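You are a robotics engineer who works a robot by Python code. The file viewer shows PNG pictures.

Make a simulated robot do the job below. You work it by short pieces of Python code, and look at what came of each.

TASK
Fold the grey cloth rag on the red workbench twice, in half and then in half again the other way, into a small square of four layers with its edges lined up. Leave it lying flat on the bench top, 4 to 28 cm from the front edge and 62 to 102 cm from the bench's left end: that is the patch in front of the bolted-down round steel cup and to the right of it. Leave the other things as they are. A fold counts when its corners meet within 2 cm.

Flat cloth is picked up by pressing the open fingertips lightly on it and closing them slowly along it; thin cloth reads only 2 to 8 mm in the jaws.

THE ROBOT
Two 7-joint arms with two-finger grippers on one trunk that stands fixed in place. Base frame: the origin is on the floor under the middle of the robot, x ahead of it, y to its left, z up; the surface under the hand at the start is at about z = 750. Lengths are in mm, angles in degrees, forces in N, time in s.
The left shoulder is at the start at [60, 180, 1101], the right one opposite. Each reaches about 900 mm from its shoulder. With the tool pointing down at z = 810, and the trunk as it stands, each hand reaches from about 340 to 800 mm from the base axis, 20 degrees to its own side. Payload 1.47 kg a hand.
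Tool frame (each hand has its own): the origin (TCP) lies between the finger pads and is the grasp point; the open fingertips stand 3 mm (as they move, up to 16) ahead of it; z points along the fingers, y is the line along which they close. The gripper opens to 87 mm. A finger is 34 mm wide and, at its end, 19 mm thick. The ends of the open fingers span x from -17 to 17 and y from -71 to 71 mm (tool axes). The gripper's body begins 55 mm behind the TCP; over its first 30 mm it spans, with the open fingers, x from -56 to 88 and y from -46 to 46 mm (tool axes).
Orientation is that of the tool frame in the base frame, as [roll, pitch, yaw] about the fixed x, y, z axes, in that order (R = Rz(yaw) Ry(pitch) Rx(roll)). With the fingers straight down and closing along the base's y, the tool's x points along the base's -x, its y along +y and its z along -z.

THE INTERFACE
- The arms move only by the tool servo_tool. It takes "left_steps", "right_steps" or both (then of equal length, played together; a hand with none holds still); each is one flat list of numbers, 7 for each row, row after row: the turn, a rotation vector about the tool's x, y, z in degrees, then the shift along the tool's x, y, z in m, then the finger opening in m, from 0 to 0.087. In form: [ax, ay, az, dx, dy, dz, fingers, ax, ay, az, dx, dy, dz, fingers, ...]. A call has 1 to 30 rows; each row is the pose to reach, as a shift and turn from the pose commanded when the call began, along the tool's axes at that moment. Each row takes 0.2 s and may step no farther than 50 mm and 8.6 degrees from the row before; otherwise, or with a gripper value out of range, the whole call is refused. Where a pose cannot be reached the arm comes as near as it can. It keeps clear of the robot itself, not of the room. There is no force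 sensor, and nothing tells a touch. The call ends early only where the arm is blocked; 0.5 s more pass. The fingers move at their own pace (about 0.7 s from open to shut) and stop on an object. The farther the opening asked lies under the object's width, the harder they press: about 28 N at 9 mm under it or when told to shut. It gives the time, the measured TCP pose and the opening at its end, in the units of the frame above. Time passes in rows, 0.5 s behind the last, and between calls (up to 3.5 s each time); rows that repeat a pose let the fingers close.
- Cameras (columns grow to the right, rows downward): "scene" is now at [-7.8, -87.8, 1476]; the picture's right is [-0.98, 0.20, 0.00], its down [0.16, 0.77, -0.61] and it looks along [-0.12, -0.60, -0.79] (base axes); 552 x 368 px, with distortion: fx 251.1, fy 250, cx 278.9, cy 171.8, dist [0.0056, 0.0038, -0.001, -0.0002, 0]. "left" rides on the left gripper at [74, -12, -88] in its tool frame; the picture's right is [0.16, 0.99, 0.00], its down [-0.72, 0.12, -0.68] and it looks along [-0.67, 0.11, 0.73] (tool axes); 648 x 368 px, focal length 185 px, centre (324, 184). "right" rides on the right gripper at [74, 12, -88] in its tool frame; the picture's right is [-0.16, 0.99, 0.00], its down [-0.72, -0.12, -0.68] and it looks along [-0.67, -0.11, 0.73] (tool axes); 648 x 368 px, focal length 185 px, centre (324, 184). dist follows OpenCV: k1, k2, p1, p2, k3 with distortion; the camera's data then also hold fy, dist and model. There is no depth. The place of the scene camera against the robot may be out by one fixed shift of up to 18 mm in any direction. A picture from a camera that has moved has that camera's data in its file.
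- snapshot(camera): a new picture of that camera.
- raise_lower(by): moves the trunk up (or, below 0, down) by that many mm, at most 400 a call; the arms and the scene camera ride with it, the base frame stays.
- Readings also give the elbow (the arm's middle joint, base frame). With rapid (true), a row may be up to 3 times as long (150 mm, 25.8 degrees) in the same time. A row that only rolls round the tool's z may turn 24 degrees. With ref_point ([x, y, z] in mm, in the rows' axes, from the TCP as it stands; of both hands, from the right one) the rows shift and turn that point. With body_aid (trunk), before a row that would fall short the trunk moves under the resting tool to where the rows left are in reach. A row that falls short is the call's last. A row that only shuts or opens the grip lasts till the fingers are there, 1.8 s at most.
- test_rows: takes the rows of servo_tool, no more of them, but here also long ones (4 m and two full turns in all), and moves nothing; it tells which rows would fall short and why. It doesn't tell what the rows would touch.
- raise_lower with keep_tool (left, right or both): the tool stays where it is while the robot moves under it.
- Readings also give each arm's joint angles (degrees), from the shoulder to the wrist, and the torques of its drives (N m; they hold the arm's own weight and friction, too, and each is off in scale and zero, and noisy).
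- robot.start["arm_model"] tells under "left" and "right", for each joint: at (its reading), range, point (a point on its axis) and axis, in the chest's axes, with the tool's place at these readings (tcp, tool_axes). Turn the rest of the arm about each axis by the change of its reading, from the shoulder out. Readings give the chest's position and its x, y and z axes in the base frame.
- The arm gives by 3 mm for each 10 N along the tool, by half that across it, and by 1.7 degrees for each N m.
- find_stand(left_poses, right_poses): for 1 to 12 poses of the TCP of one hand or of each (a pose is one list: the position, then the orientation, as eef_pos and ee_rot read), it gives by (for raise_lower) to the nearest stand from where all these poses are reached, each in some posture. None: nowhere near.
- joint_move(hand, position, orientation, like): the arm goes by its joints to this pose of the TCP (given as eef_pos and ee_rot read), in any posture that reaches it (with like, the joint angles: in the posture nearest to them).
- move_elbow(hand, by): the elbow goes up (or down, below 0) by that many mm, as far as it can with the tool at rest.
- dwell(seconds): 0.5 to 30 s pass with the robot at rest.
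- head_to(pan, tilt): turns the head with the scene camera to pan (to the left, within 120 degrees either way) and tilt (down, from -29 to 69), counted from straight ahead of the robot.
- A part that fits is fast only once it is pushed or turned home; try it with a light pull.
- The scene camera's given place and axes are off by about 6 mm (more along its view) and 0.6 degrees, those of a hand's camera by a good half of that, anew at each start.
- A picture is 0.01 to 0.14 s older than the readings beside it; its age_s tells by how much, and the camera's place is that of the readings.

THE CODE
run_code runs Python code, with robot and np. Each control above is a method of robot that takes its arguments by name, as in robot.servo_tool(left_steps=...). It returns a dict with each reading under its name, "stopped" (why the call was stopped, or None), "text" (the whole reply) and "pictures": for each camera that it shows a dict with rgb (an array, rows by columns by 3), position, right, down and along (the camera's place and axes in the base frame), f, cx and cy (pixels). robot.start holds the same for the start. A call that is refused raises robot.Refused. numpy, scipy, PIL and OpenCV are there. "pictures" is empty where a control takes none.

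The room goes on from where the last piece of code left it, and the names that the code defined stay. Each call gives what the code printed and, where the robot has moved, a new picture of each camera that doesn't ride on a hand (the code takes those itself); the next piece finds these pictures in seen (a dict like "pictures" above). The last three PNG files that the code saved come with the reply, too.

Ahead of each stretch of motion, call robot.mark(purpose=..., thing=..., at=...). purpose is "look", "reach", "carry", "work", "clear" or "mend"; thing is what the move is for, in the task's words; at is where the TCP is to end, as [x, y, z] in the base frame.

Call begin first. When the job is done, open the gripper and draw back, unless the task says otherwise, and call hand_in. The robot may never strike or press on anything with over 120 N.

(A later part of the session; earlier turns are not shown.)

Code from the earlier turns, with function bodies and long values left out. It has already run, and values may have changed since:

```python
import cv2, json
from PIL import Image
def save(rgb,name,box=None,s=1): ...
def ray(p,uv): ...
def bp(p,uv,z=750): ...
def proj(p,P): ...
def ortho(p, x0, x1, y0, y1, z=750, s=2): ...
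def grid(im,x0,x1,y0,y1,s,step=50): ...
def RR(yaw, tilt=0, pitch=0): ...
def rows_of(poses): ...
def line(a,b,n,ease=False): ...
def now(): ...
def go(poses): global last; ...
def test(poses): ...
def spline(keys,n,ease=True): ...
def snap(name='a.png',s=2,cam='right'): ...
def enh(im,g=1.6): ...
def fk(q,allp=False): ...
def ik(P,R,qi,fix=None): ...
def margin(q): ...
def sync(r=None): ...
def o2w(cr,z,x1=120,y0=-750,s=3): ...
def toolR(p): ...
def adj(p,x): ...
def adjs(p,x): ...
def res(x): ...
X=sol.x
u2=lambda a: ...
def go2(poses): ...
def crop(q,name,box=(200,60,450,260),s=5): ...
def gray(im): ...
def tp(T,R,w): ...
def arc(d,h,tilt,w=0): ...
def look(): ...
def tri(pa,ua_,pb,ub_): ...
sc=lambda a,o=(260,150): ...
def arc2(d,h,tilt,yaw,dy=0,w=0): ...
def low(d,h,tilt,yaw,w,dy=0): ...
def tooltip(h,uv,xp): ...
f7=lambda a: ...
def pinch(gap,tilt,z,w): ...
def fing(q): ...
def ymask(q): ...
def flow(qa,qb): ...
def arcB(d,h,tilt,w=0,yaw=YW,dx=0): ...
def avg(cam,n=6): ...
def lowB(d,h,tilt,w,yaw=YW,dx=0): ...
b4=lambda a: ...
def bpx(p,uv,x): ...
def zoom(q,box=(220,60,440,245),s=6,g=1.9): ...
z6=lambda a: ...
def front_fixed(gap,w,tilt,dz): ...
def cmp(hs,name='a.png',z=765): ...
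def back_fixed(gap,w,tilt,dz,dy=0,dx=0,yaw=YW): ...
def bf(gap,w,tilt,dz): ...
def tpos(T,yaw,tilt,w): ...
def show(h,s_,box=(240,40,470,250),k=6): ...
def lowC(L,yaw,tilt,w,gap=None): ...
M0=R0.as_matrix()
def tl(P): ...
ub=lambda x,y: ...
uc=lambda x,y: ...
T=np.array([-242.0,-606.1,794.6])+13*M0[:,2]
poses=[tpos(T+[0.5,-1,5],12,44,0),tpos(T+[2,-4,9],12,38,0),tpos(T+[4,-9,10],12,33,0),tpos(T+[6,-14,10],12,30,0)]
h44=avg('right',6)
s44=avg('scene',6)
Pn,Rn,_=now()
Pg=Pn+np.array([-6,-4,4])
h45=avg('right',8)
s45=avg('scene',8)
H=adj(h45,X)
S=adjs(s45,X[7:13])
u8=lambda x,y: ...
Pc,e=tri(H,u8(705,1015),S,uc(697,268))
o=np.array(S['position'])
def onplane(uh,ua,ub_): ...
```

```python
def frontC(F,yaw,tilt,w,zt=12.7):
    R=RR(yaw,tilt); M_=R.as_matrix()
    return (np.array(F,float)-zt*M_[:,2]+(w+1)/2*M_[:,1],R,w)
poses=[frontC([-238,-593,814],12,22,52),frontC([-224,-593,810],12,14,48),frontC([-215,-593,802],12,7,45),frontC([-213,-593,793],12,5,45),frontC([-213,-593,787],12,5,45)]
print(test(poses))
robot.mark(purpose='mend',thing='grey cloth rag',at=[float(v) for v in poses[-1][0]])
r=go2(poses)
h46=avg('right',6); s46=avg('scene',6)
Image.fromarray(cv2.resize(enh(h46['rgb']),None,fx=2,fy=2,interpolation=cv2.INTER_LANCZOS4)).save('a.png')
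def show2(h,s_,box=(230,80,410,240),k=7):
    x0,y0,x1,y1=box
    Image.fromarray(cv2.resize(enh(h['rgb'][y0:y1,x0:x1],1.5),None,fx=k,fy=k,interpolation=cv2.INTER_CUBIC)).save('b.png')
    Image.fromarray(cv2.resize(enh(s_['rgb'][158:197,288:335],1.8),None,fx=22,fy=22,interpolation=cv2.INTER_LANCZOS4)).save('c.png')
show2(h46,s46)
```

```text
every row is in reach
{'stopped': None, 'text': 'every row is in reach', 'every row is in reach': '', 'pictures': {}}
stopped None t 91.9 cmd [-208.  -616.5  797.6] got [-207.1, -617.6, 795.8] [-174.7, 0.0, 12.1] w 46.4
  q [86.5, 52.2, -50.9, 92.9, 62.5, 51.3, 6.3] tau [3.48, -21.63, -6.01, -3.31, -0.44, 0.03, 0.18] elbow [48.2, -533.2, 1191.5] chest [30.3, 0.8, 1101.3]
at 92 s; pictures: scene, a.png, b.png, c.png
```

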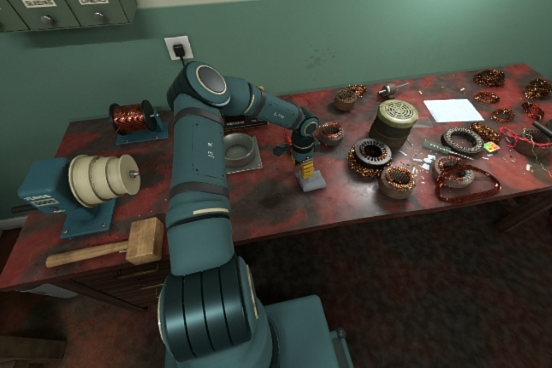

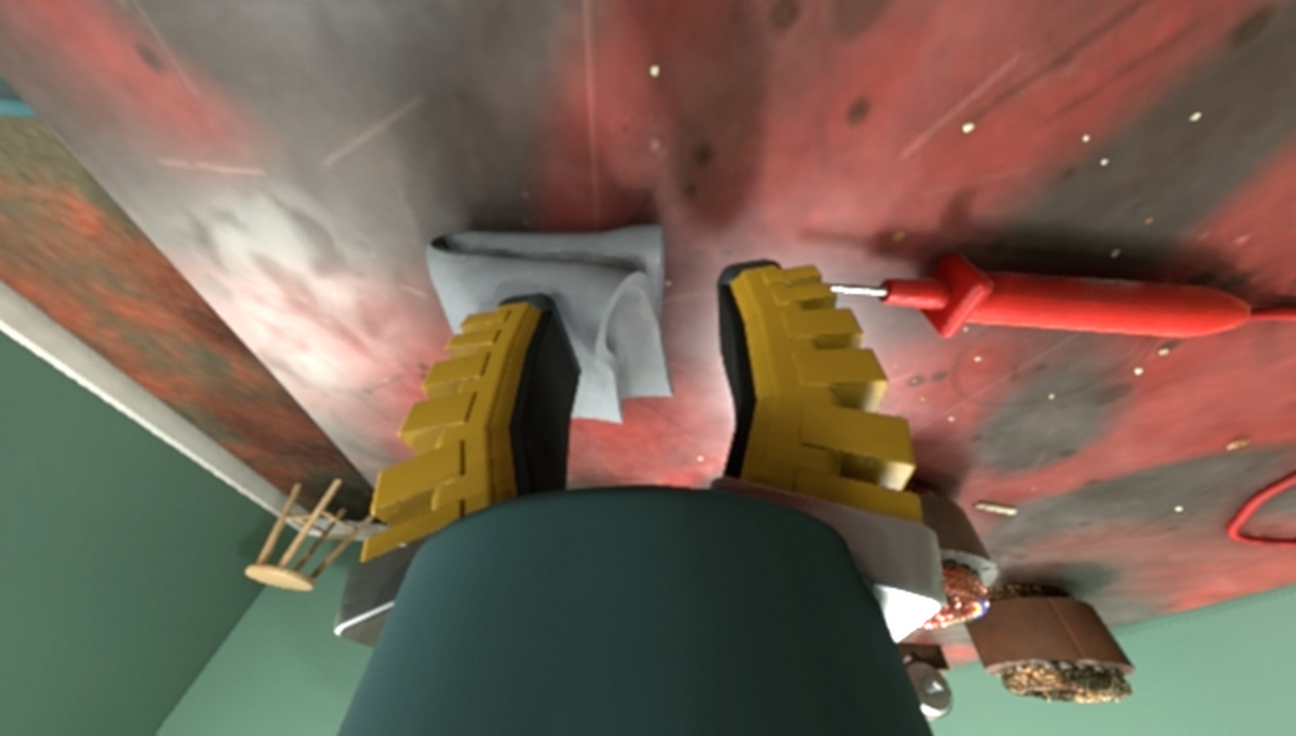

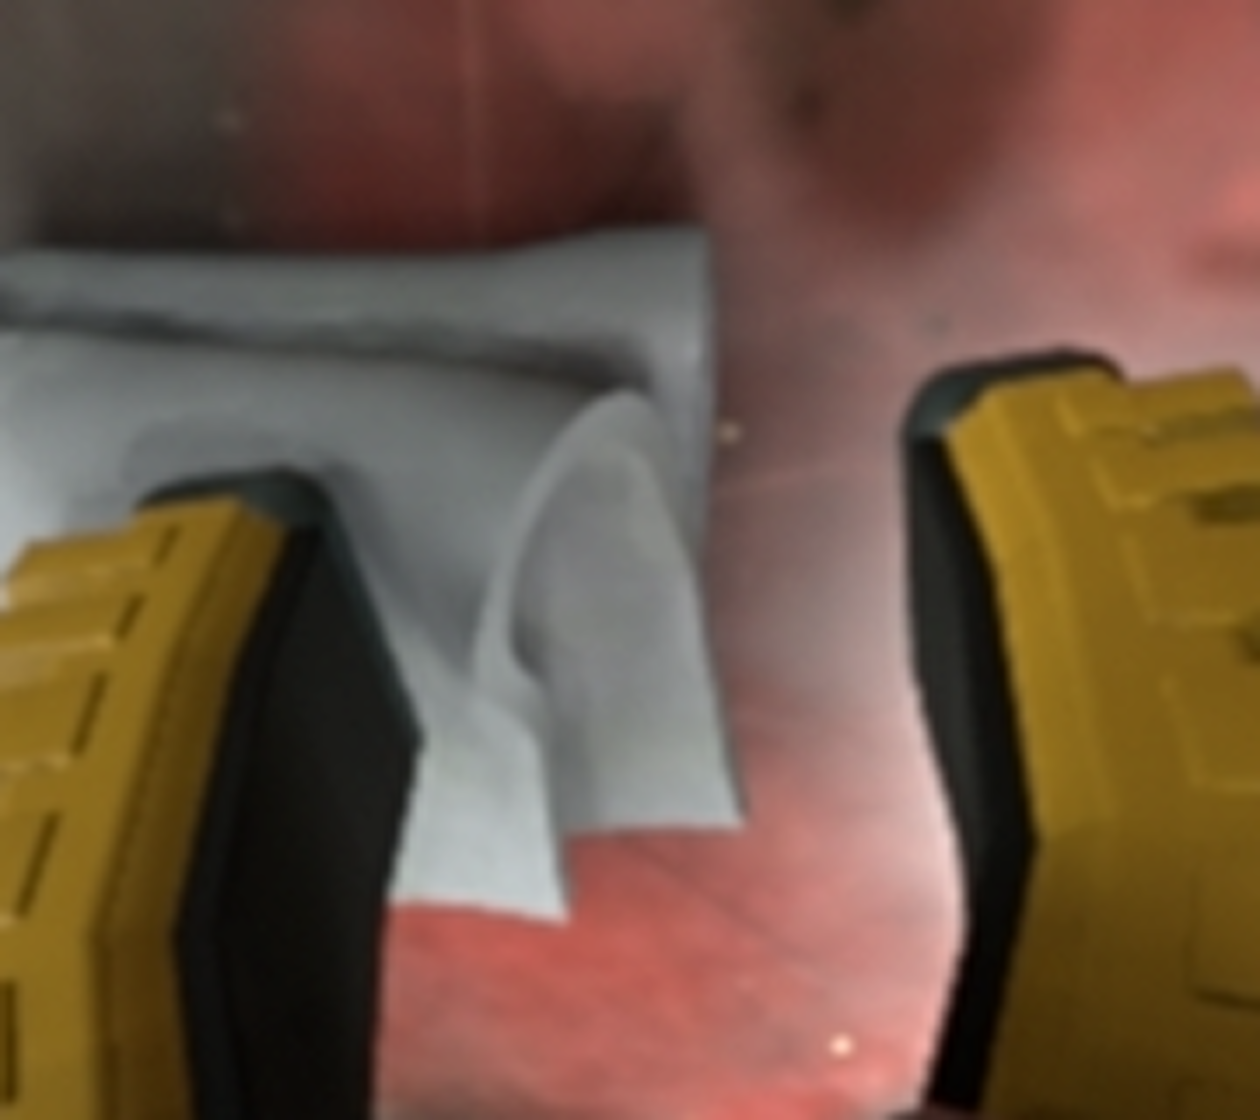

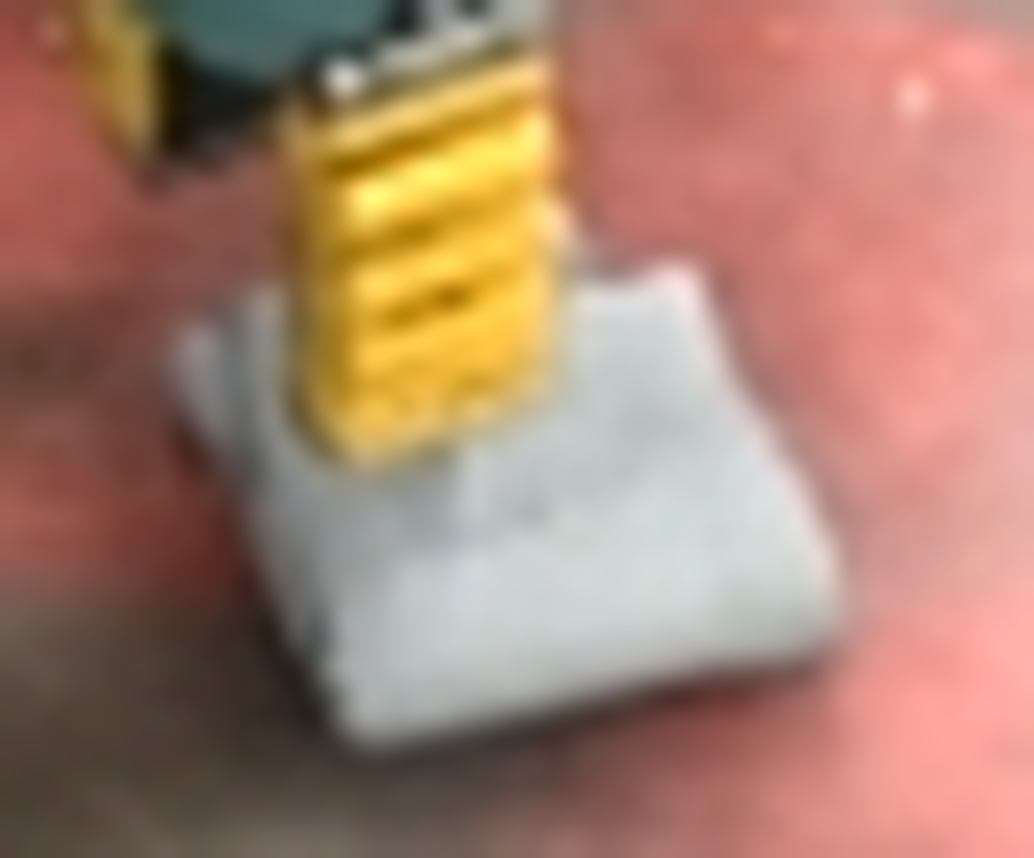

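```python
u7=lambda x,y:(230+(x+.5)/7-.5,80+(y+.5)/7-.5)
H46=adj(h46,X)
print('C',tri(H,u8(705,1018),H46,u7(567,922)),'D',tri(H,u8(938,947),H46,u7(743,826)))
print('C',bp(H46,[u7(567,922)],775).round(1),'D',bp(H46,[u7(743,826)],768).round(1))
F=np.array([-213,-593,787.]); dv=np.array([0.95,-0.31,0])
poses=[frontC(F+dv*k,12,5,45) for k in (3,6.5,10)]
robot.mark(purpose='mend',thing='grey cloth rag',at=[float(v) for v in poses[-1][0]])
r=go2(poses)
h47=avg('right',6); s47=avg('scene',6)
cmp([h46,h47],z=770)
show2(h47,s47)
```

```text
C (array([-273.04, -607.03,  777.44]), np.float64(3.553852985743131)) D (array([-257.29, -628.78,  771.77]), np.float64(3.232408034553174))
C [[-279.  -605.9  775. ]] D [[-263.6 -628.4  768. ]]
stopped None t 92.8 cmd [-198.5 -619.6  797.6] got [-197.9, -620.9, 797.6] [-174.7, 0.0, 12.1] w 46.4
  q [84.8, 52.0, -52.0, 93.4, 62.8, 51.6, 7.0] tau [3.55, -21.47, -5.79, -2.85, -0.52, 0.08, 0.21] elbow [58.1, -534.8, 1190.8] chest [29.7, -0.1, 1099.9]
at 93 s; pictures: scene, a.png, b.png, c.png
```

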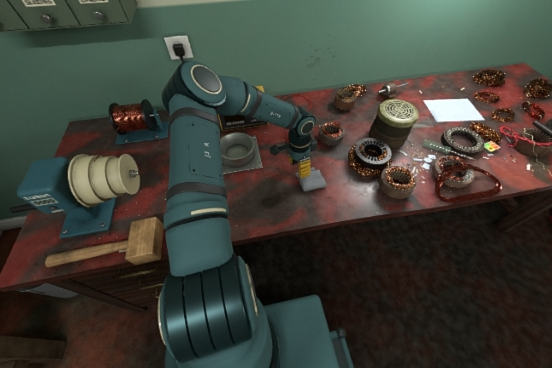

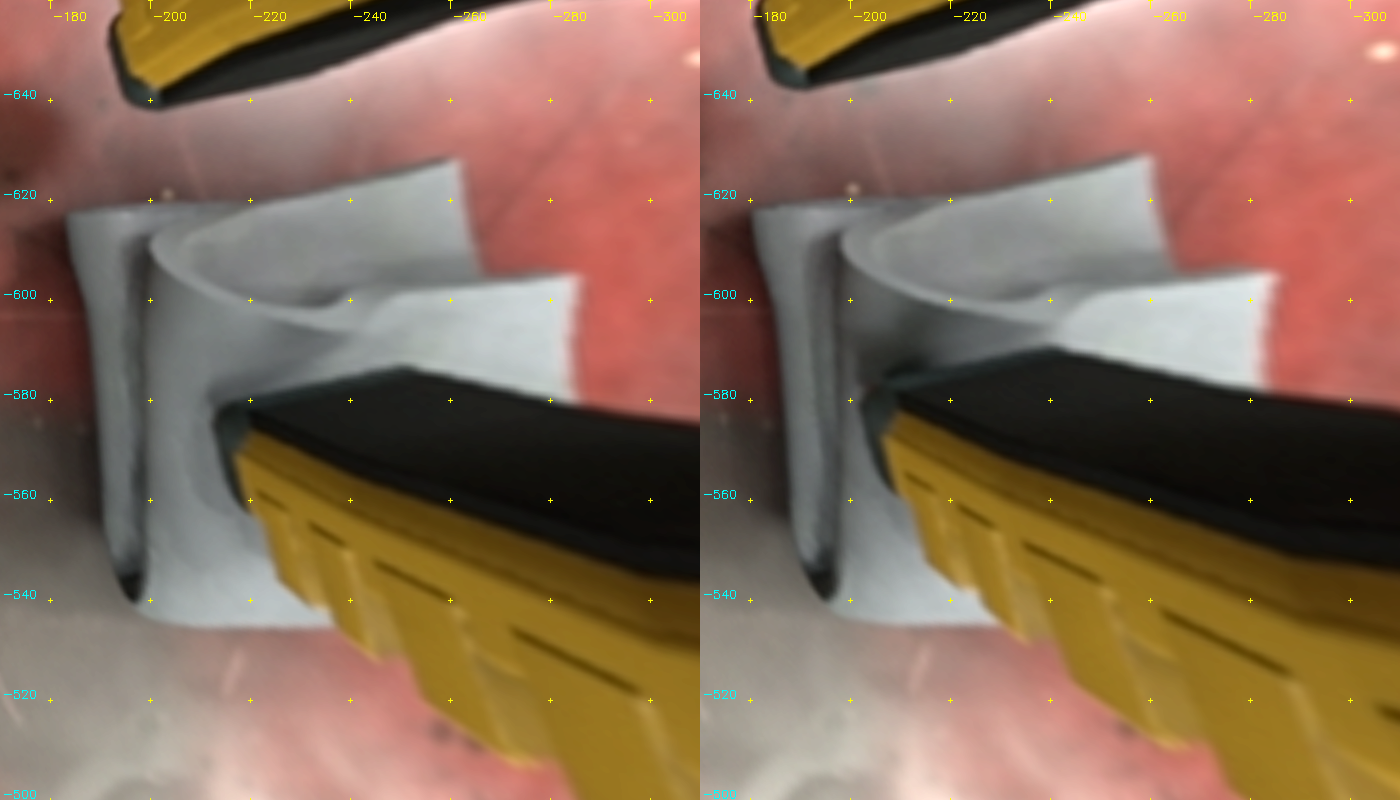

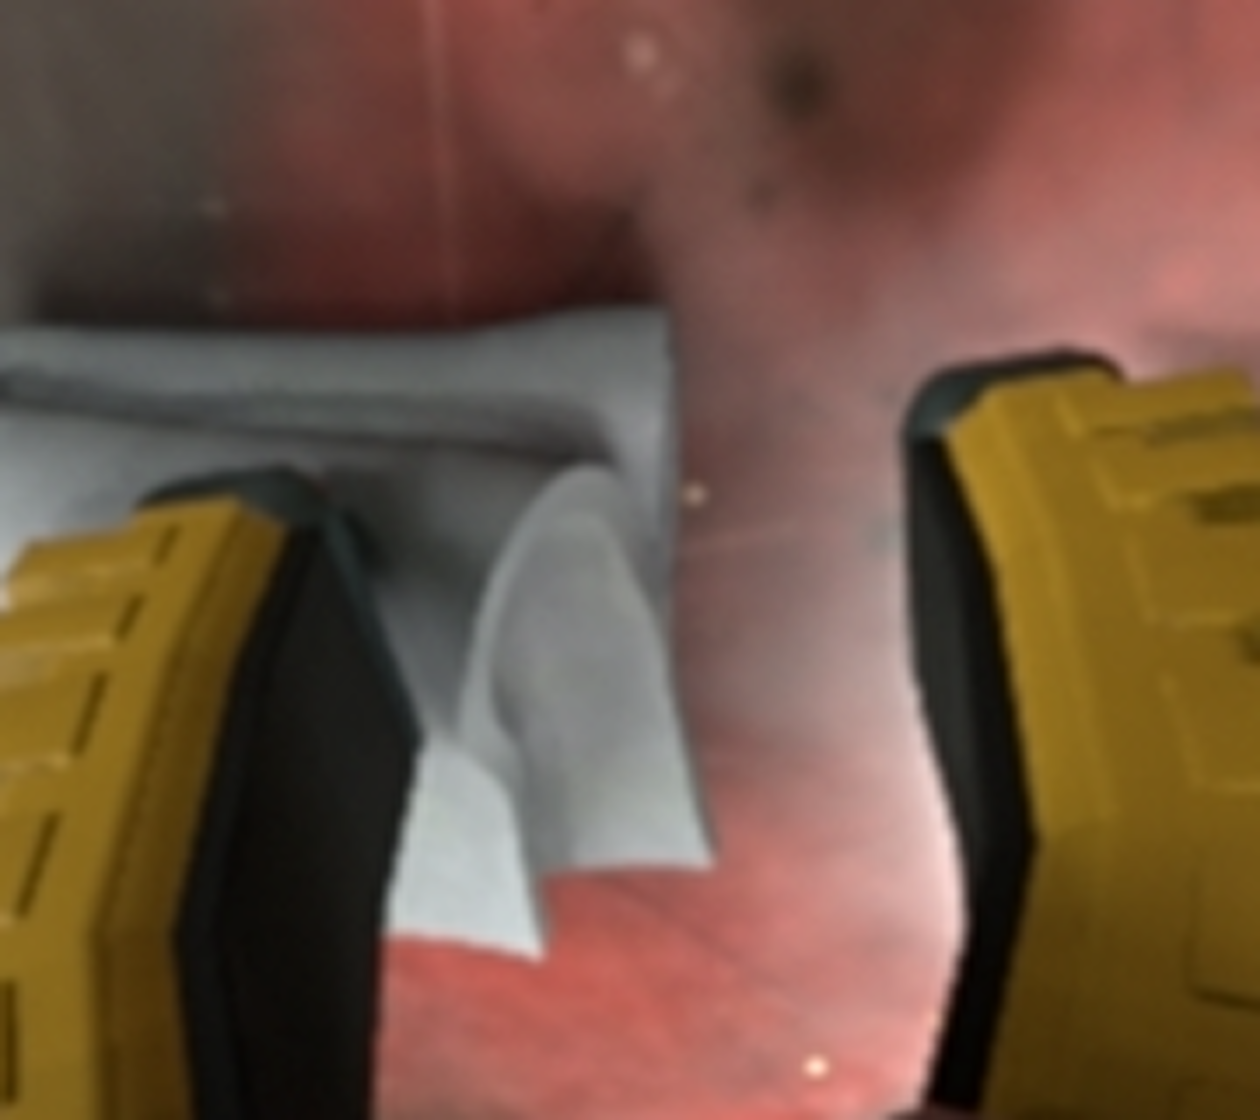

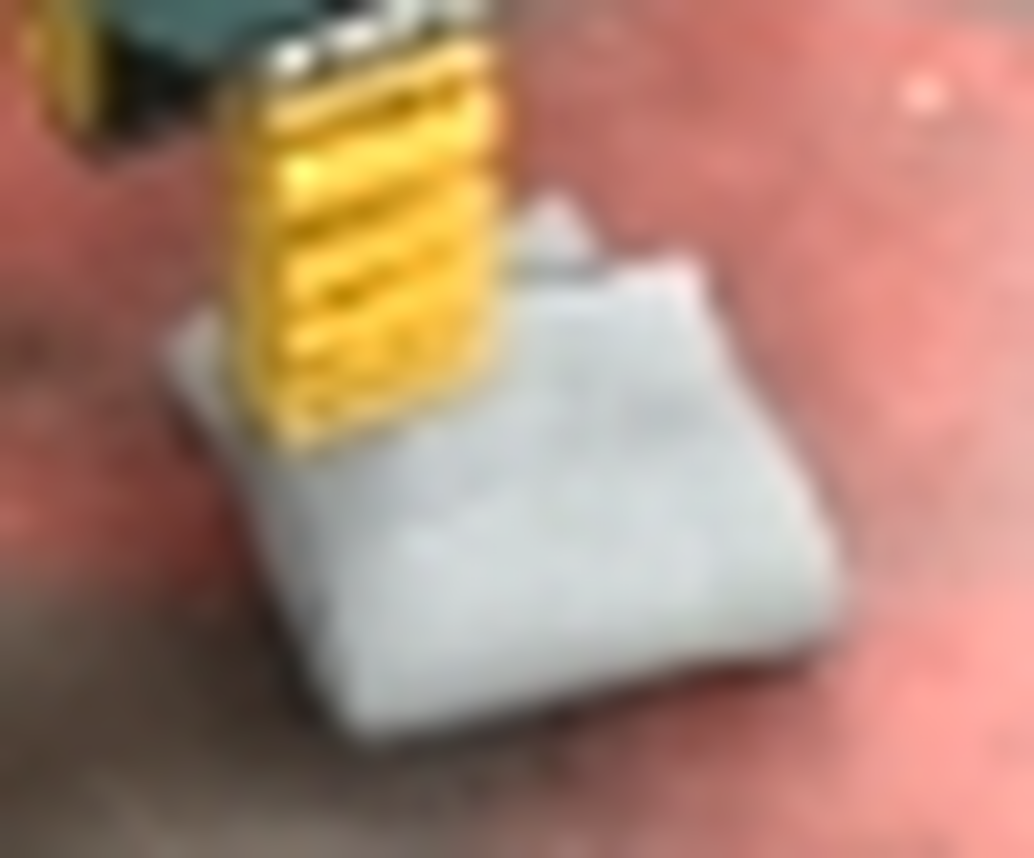

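```python
F1=F+dv*10
F2=F1+np.array([-5,-1,-10.])
poses=[frontC(F1+[-4,-1,-3],12,5,45),frontC(F2,12,5,45)]
robot.mark(purpose='mend',thing='grey cloth rag',at=[float(v) for v in frontC(F2+dv*10,12,5,45)[0]])
poses+=[frontC(F2+dv*k,12,5,45) for k in (3,6.5,10)]
r=go2(poses)
h48=avg('right',6); s48=avg('scene',6)
cmp([h47,h48],z=770)
show2(h48,s48)
```

```text
stopped None t 94.1 cmd [-194.  -623.7  787.6] got [-194.0, -624.0, 787.9] [-174.7, 0.0, 12.1] w 46.4
  q [84.7, 53.0, -51.3, 92.5, 63.1, 51.1, 7.9] tau [3.52, -21.92, -5.86, -3.31, -0.55, 0.14, 0.23] elbow [58.3, -535.8, 1182.5] chest [29.7, -0.1, 1099.9]
at 94 s; pictures: scene, a.png, b.png, c.png
```

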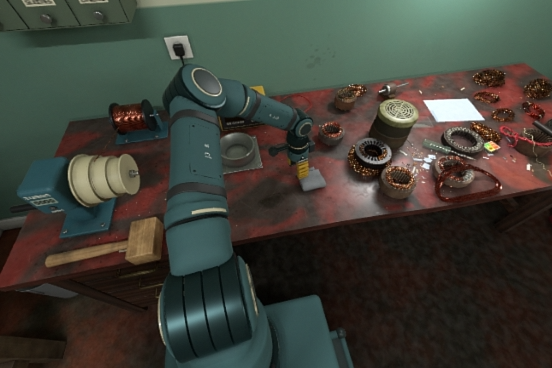

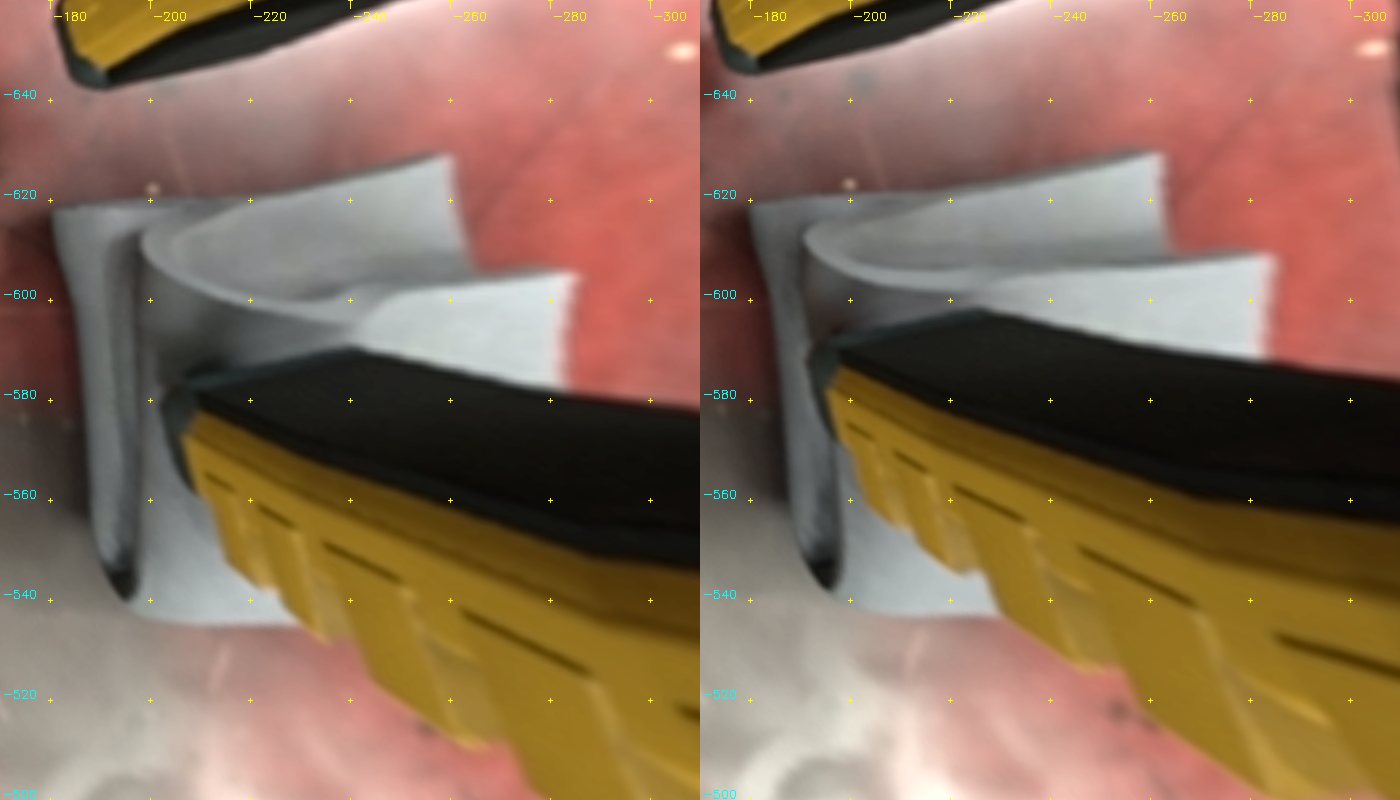

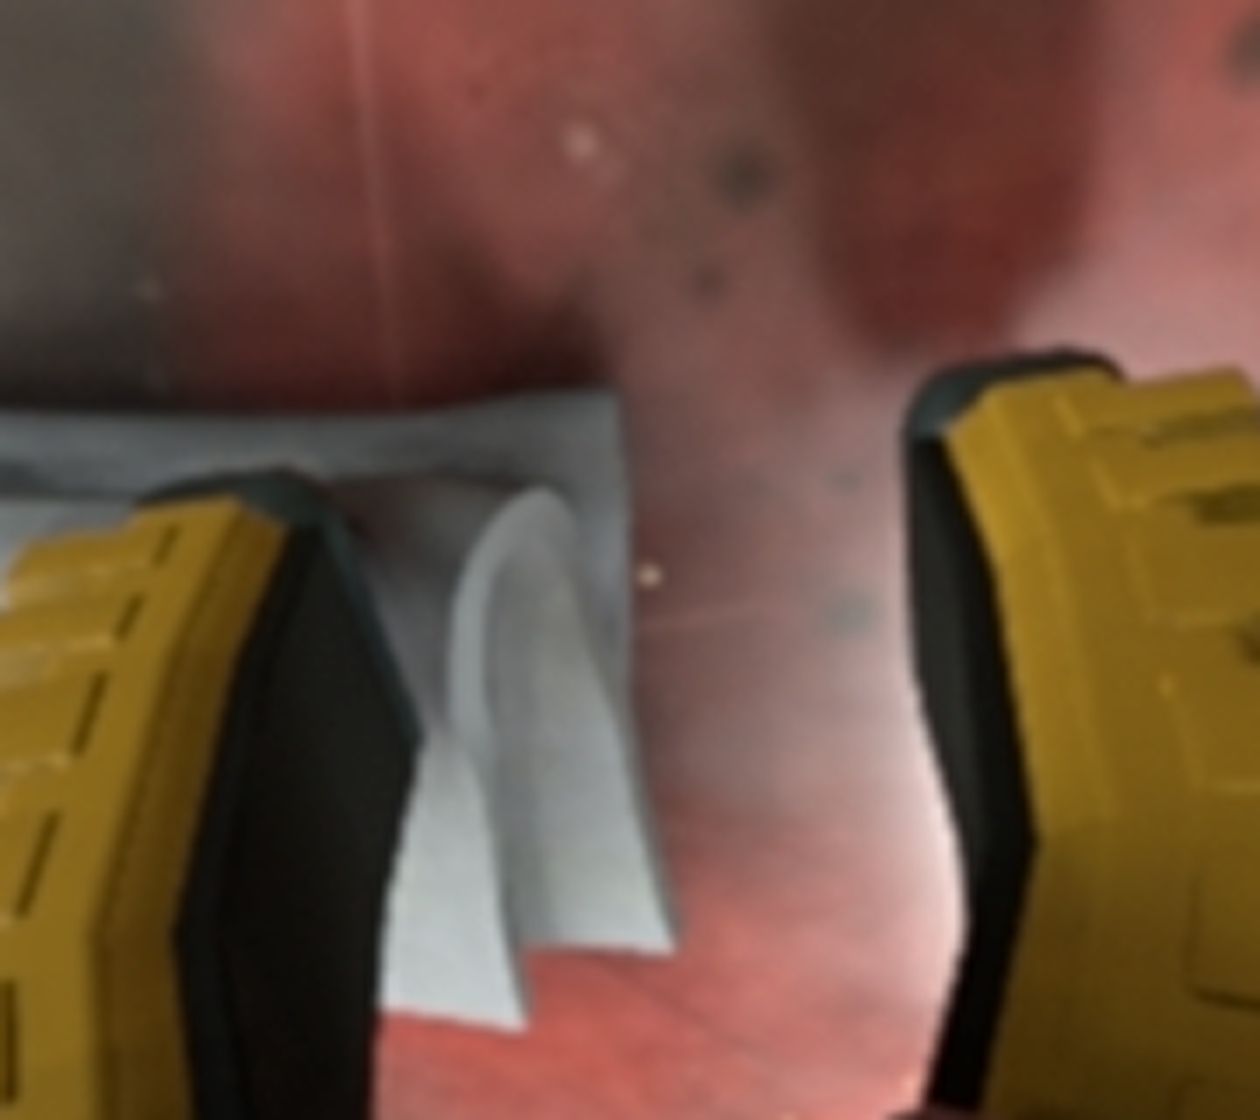

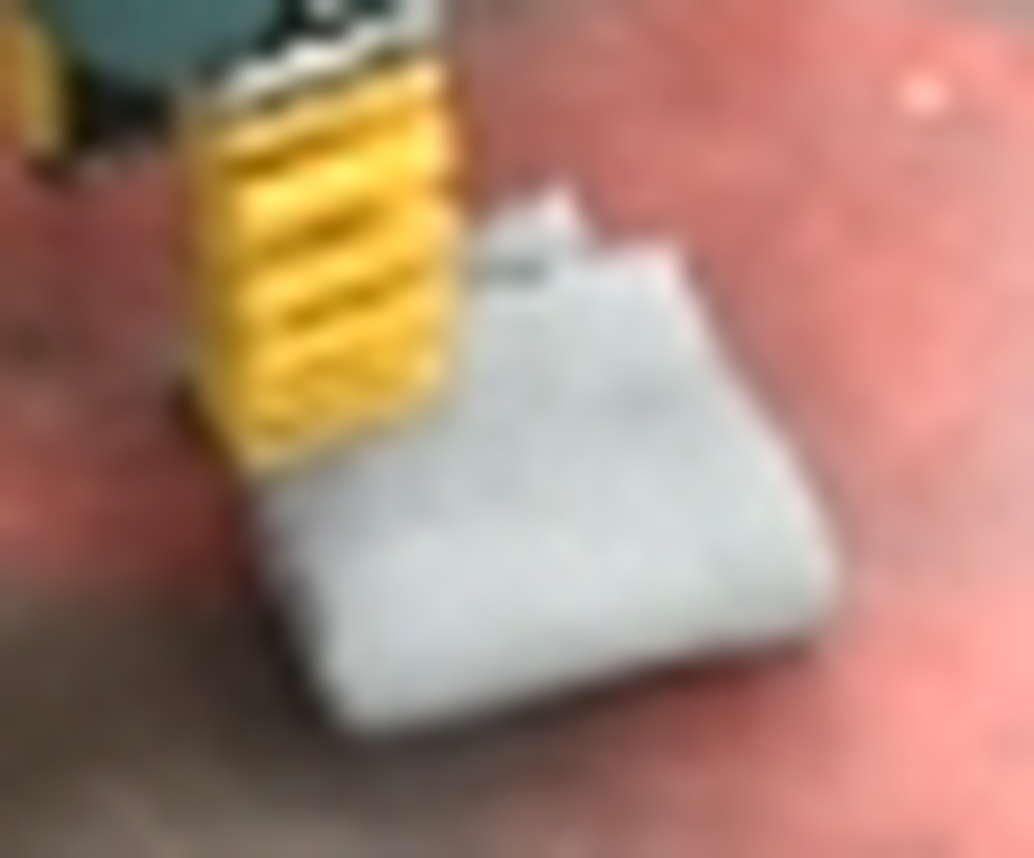

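```python
def cd(h,s_,uC,uD,sC,sD,uf=None):
    uf=uf or u7; H_=adj(h,X); S_=adjs(s_,X[7:13])
    C_,e1=tri(H_,uf(*uC),S_,uc(*sC)); D_,e2=tri(H_,uf(*uD),S_,uc(*sD))
    print('C',C_.round(1),round(e1,1),'D',D_.round(1),round(e2,1),'D-C',(D_-C_).round(1),'xy',np.linalg.norm((D_-C_)[:2]).round(1)); return C_,D_
cd(h47,s47,(543,962),(712,866),(698,255),(558,190))
cd(h48,s48,(526,1030),(677,952),(676,240),(565,183))
F3=F2+dv*10
dv2=np.array([0.87,-0.5,0])
poses=[frontC(F3+dv2*k+[0,0,-dz],12,5,45) for k,dz in ((1,3),(4,3.5),(7,4),(10,4))]
robot.mark(purpose='mend',thing='grey cloth rag',at=[float(v) for v in poses[-1][0]])
r=go2(poses)
h49=avg('right',6); s49=avg('scene',6)
cmp([h48,h49],z=770)
show2(h49,s49,(230,100,410,260))
```

```text
C [-272.9 -606.5  778.1] 2.0 D [-256.3 -628.6  772.2] 1.2 D-C [ 16.6 -22.1  -5.9] xy 27.6
C [-270.5 -610.4  777.9] 1.9 D [-258.  -629.6  772.3] 1.2 D-C [ 12.5 -19.3  -5.6] xy 23.0
stopped None t 95.2 cmd [-185.3 -628.7  783.6] got [-185.8, -628.9, 782.4] [-174.7, 0.0, 12.1] w 46.4
  q [83.8, 53.4, -51.1, 92.2, 63.2, 50.7, 8.9] tau [3.37, -21.16, -5.43, -2.86, -0.48, 0.01, 0.18] elbow [65.2, -537.6, 1177.3] chest [29.7, -0.1, 1099.9]
at 95 s; pictures: scene, a.png, b.png, c.png
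```

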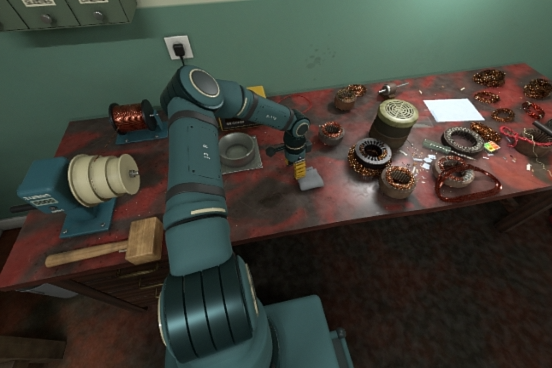

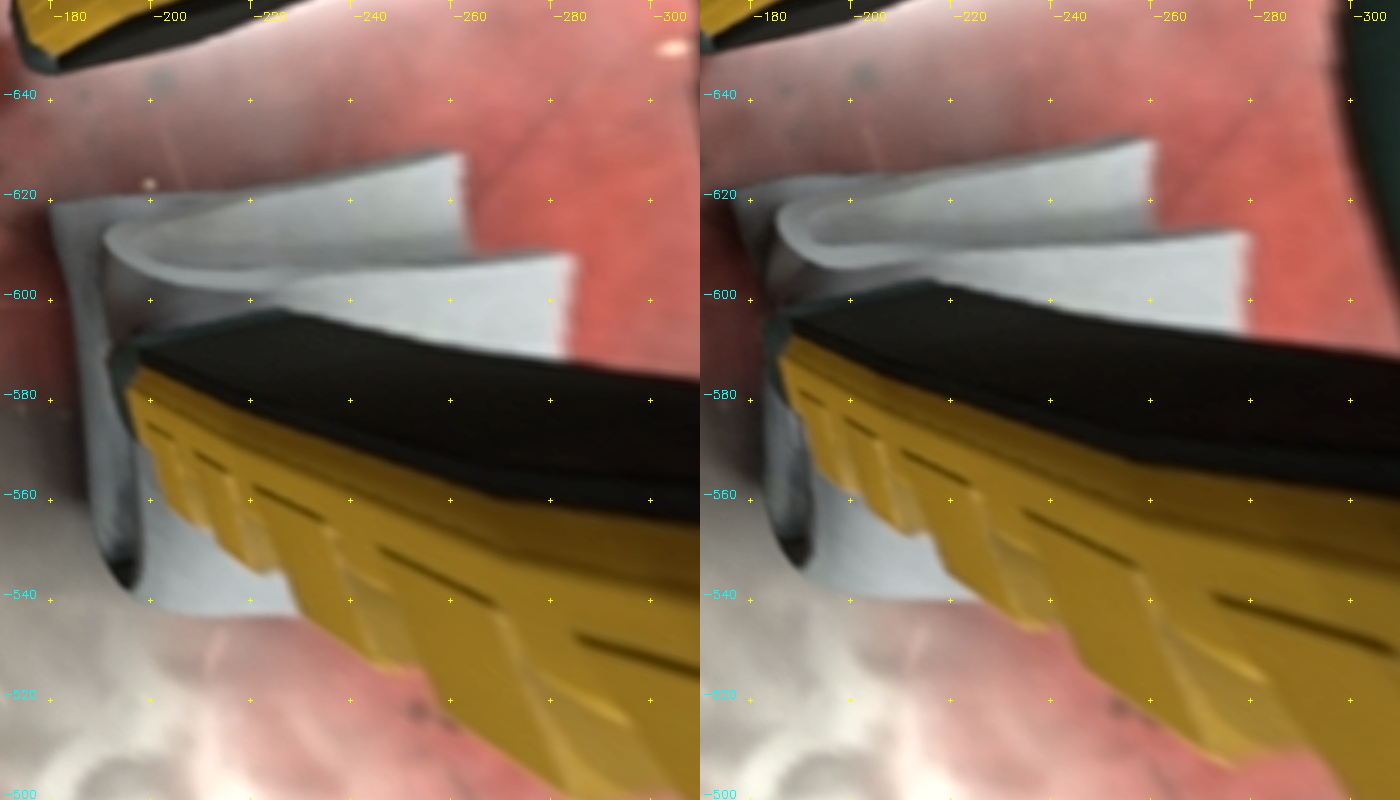

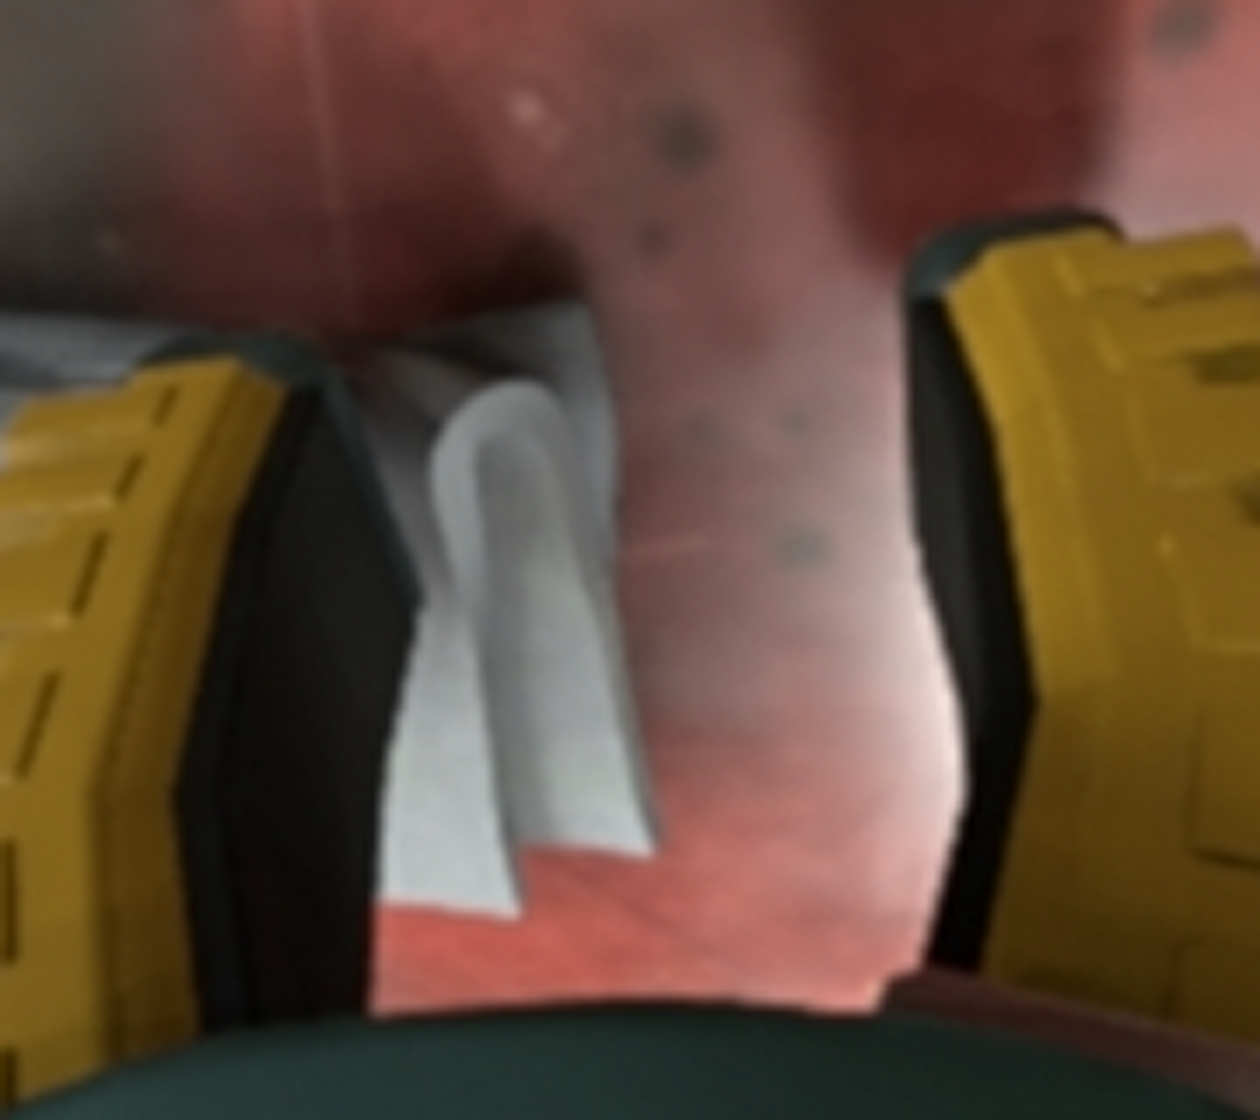

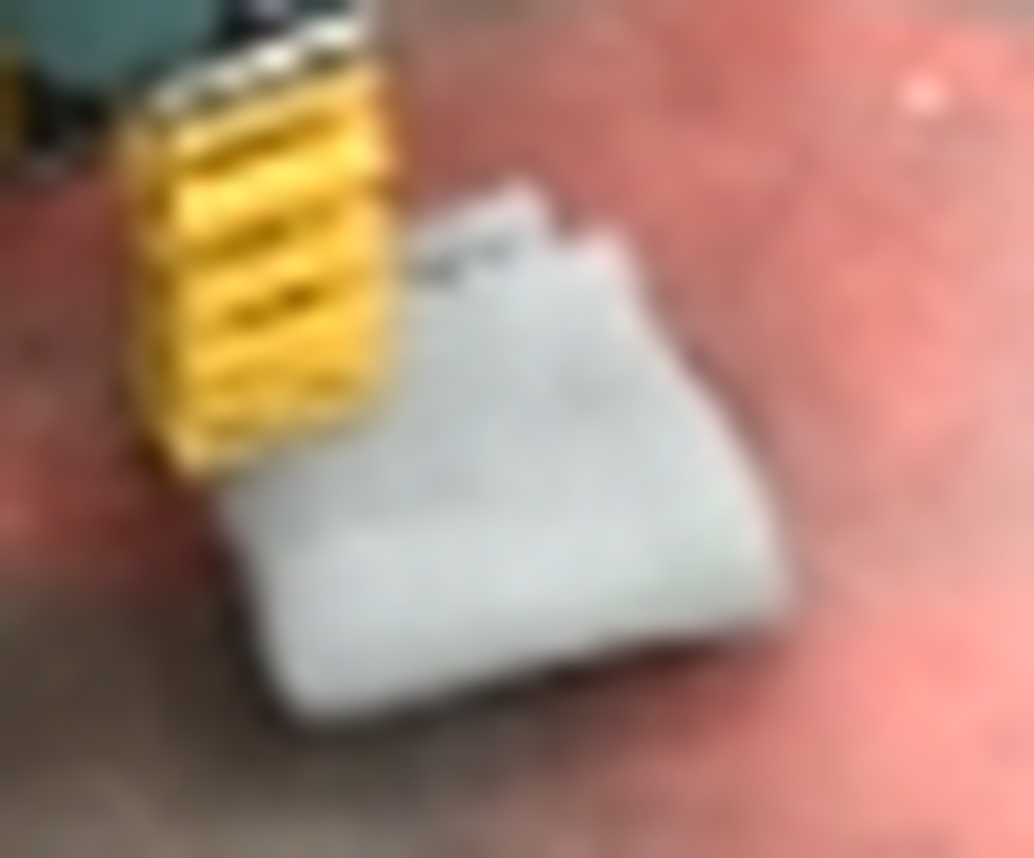

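```python
u7b=lambda x,y:(230+(x+.5)/7-.5,100+(y+.5)/7-.5)
cd(h49,s49,(521,918),(656,856),(615,228),(522,180),u7b)
F4=F3+dv2*10+[0,0,-4]; print(F4)
poses=[frontC(F4+[1,0,9],12,5,45),frontC(F4+[1,0,22],12,5,45),frontC(F4+[-4,2,33],12,5,45)]
robot.mark(purpose='mend',thing='grey cloth rag',at=[float(v) for v in poses[-1][0]])
r=go2(poses)
h50=avg('right',6); s50=avg('scene',6)
cmp([h49,h50],z=770)
show2(h50,s50,(230,80,410,240))
```

```text
C [-261.4 -614.9  779.2] 3.5 D [-251.  -631.5  774.7] 3.6 D-C [ 10.4 -16.6  -4.6] xy 19.6
[-190.3 -605.2  773. ]
stopped None t 96.2 cmd [-189.3 -626.7  816.6] got [-189.5, -626.8, 817.3] [-174.8, 0.0, 12.1] w 46.4
  q [83.0, 49.7, -53.2, 93.7, 60.4, 52.7, 9.4] tau [3.84, -20.93, -5.12, -3.13, -0.56, 0.17, 0.15] elbow [66.8, -527.7, 1204.5] chest [29.5, -0.0, 1099.9]
at 96 s; pictures: scene, a.png, b.png, c.png
```

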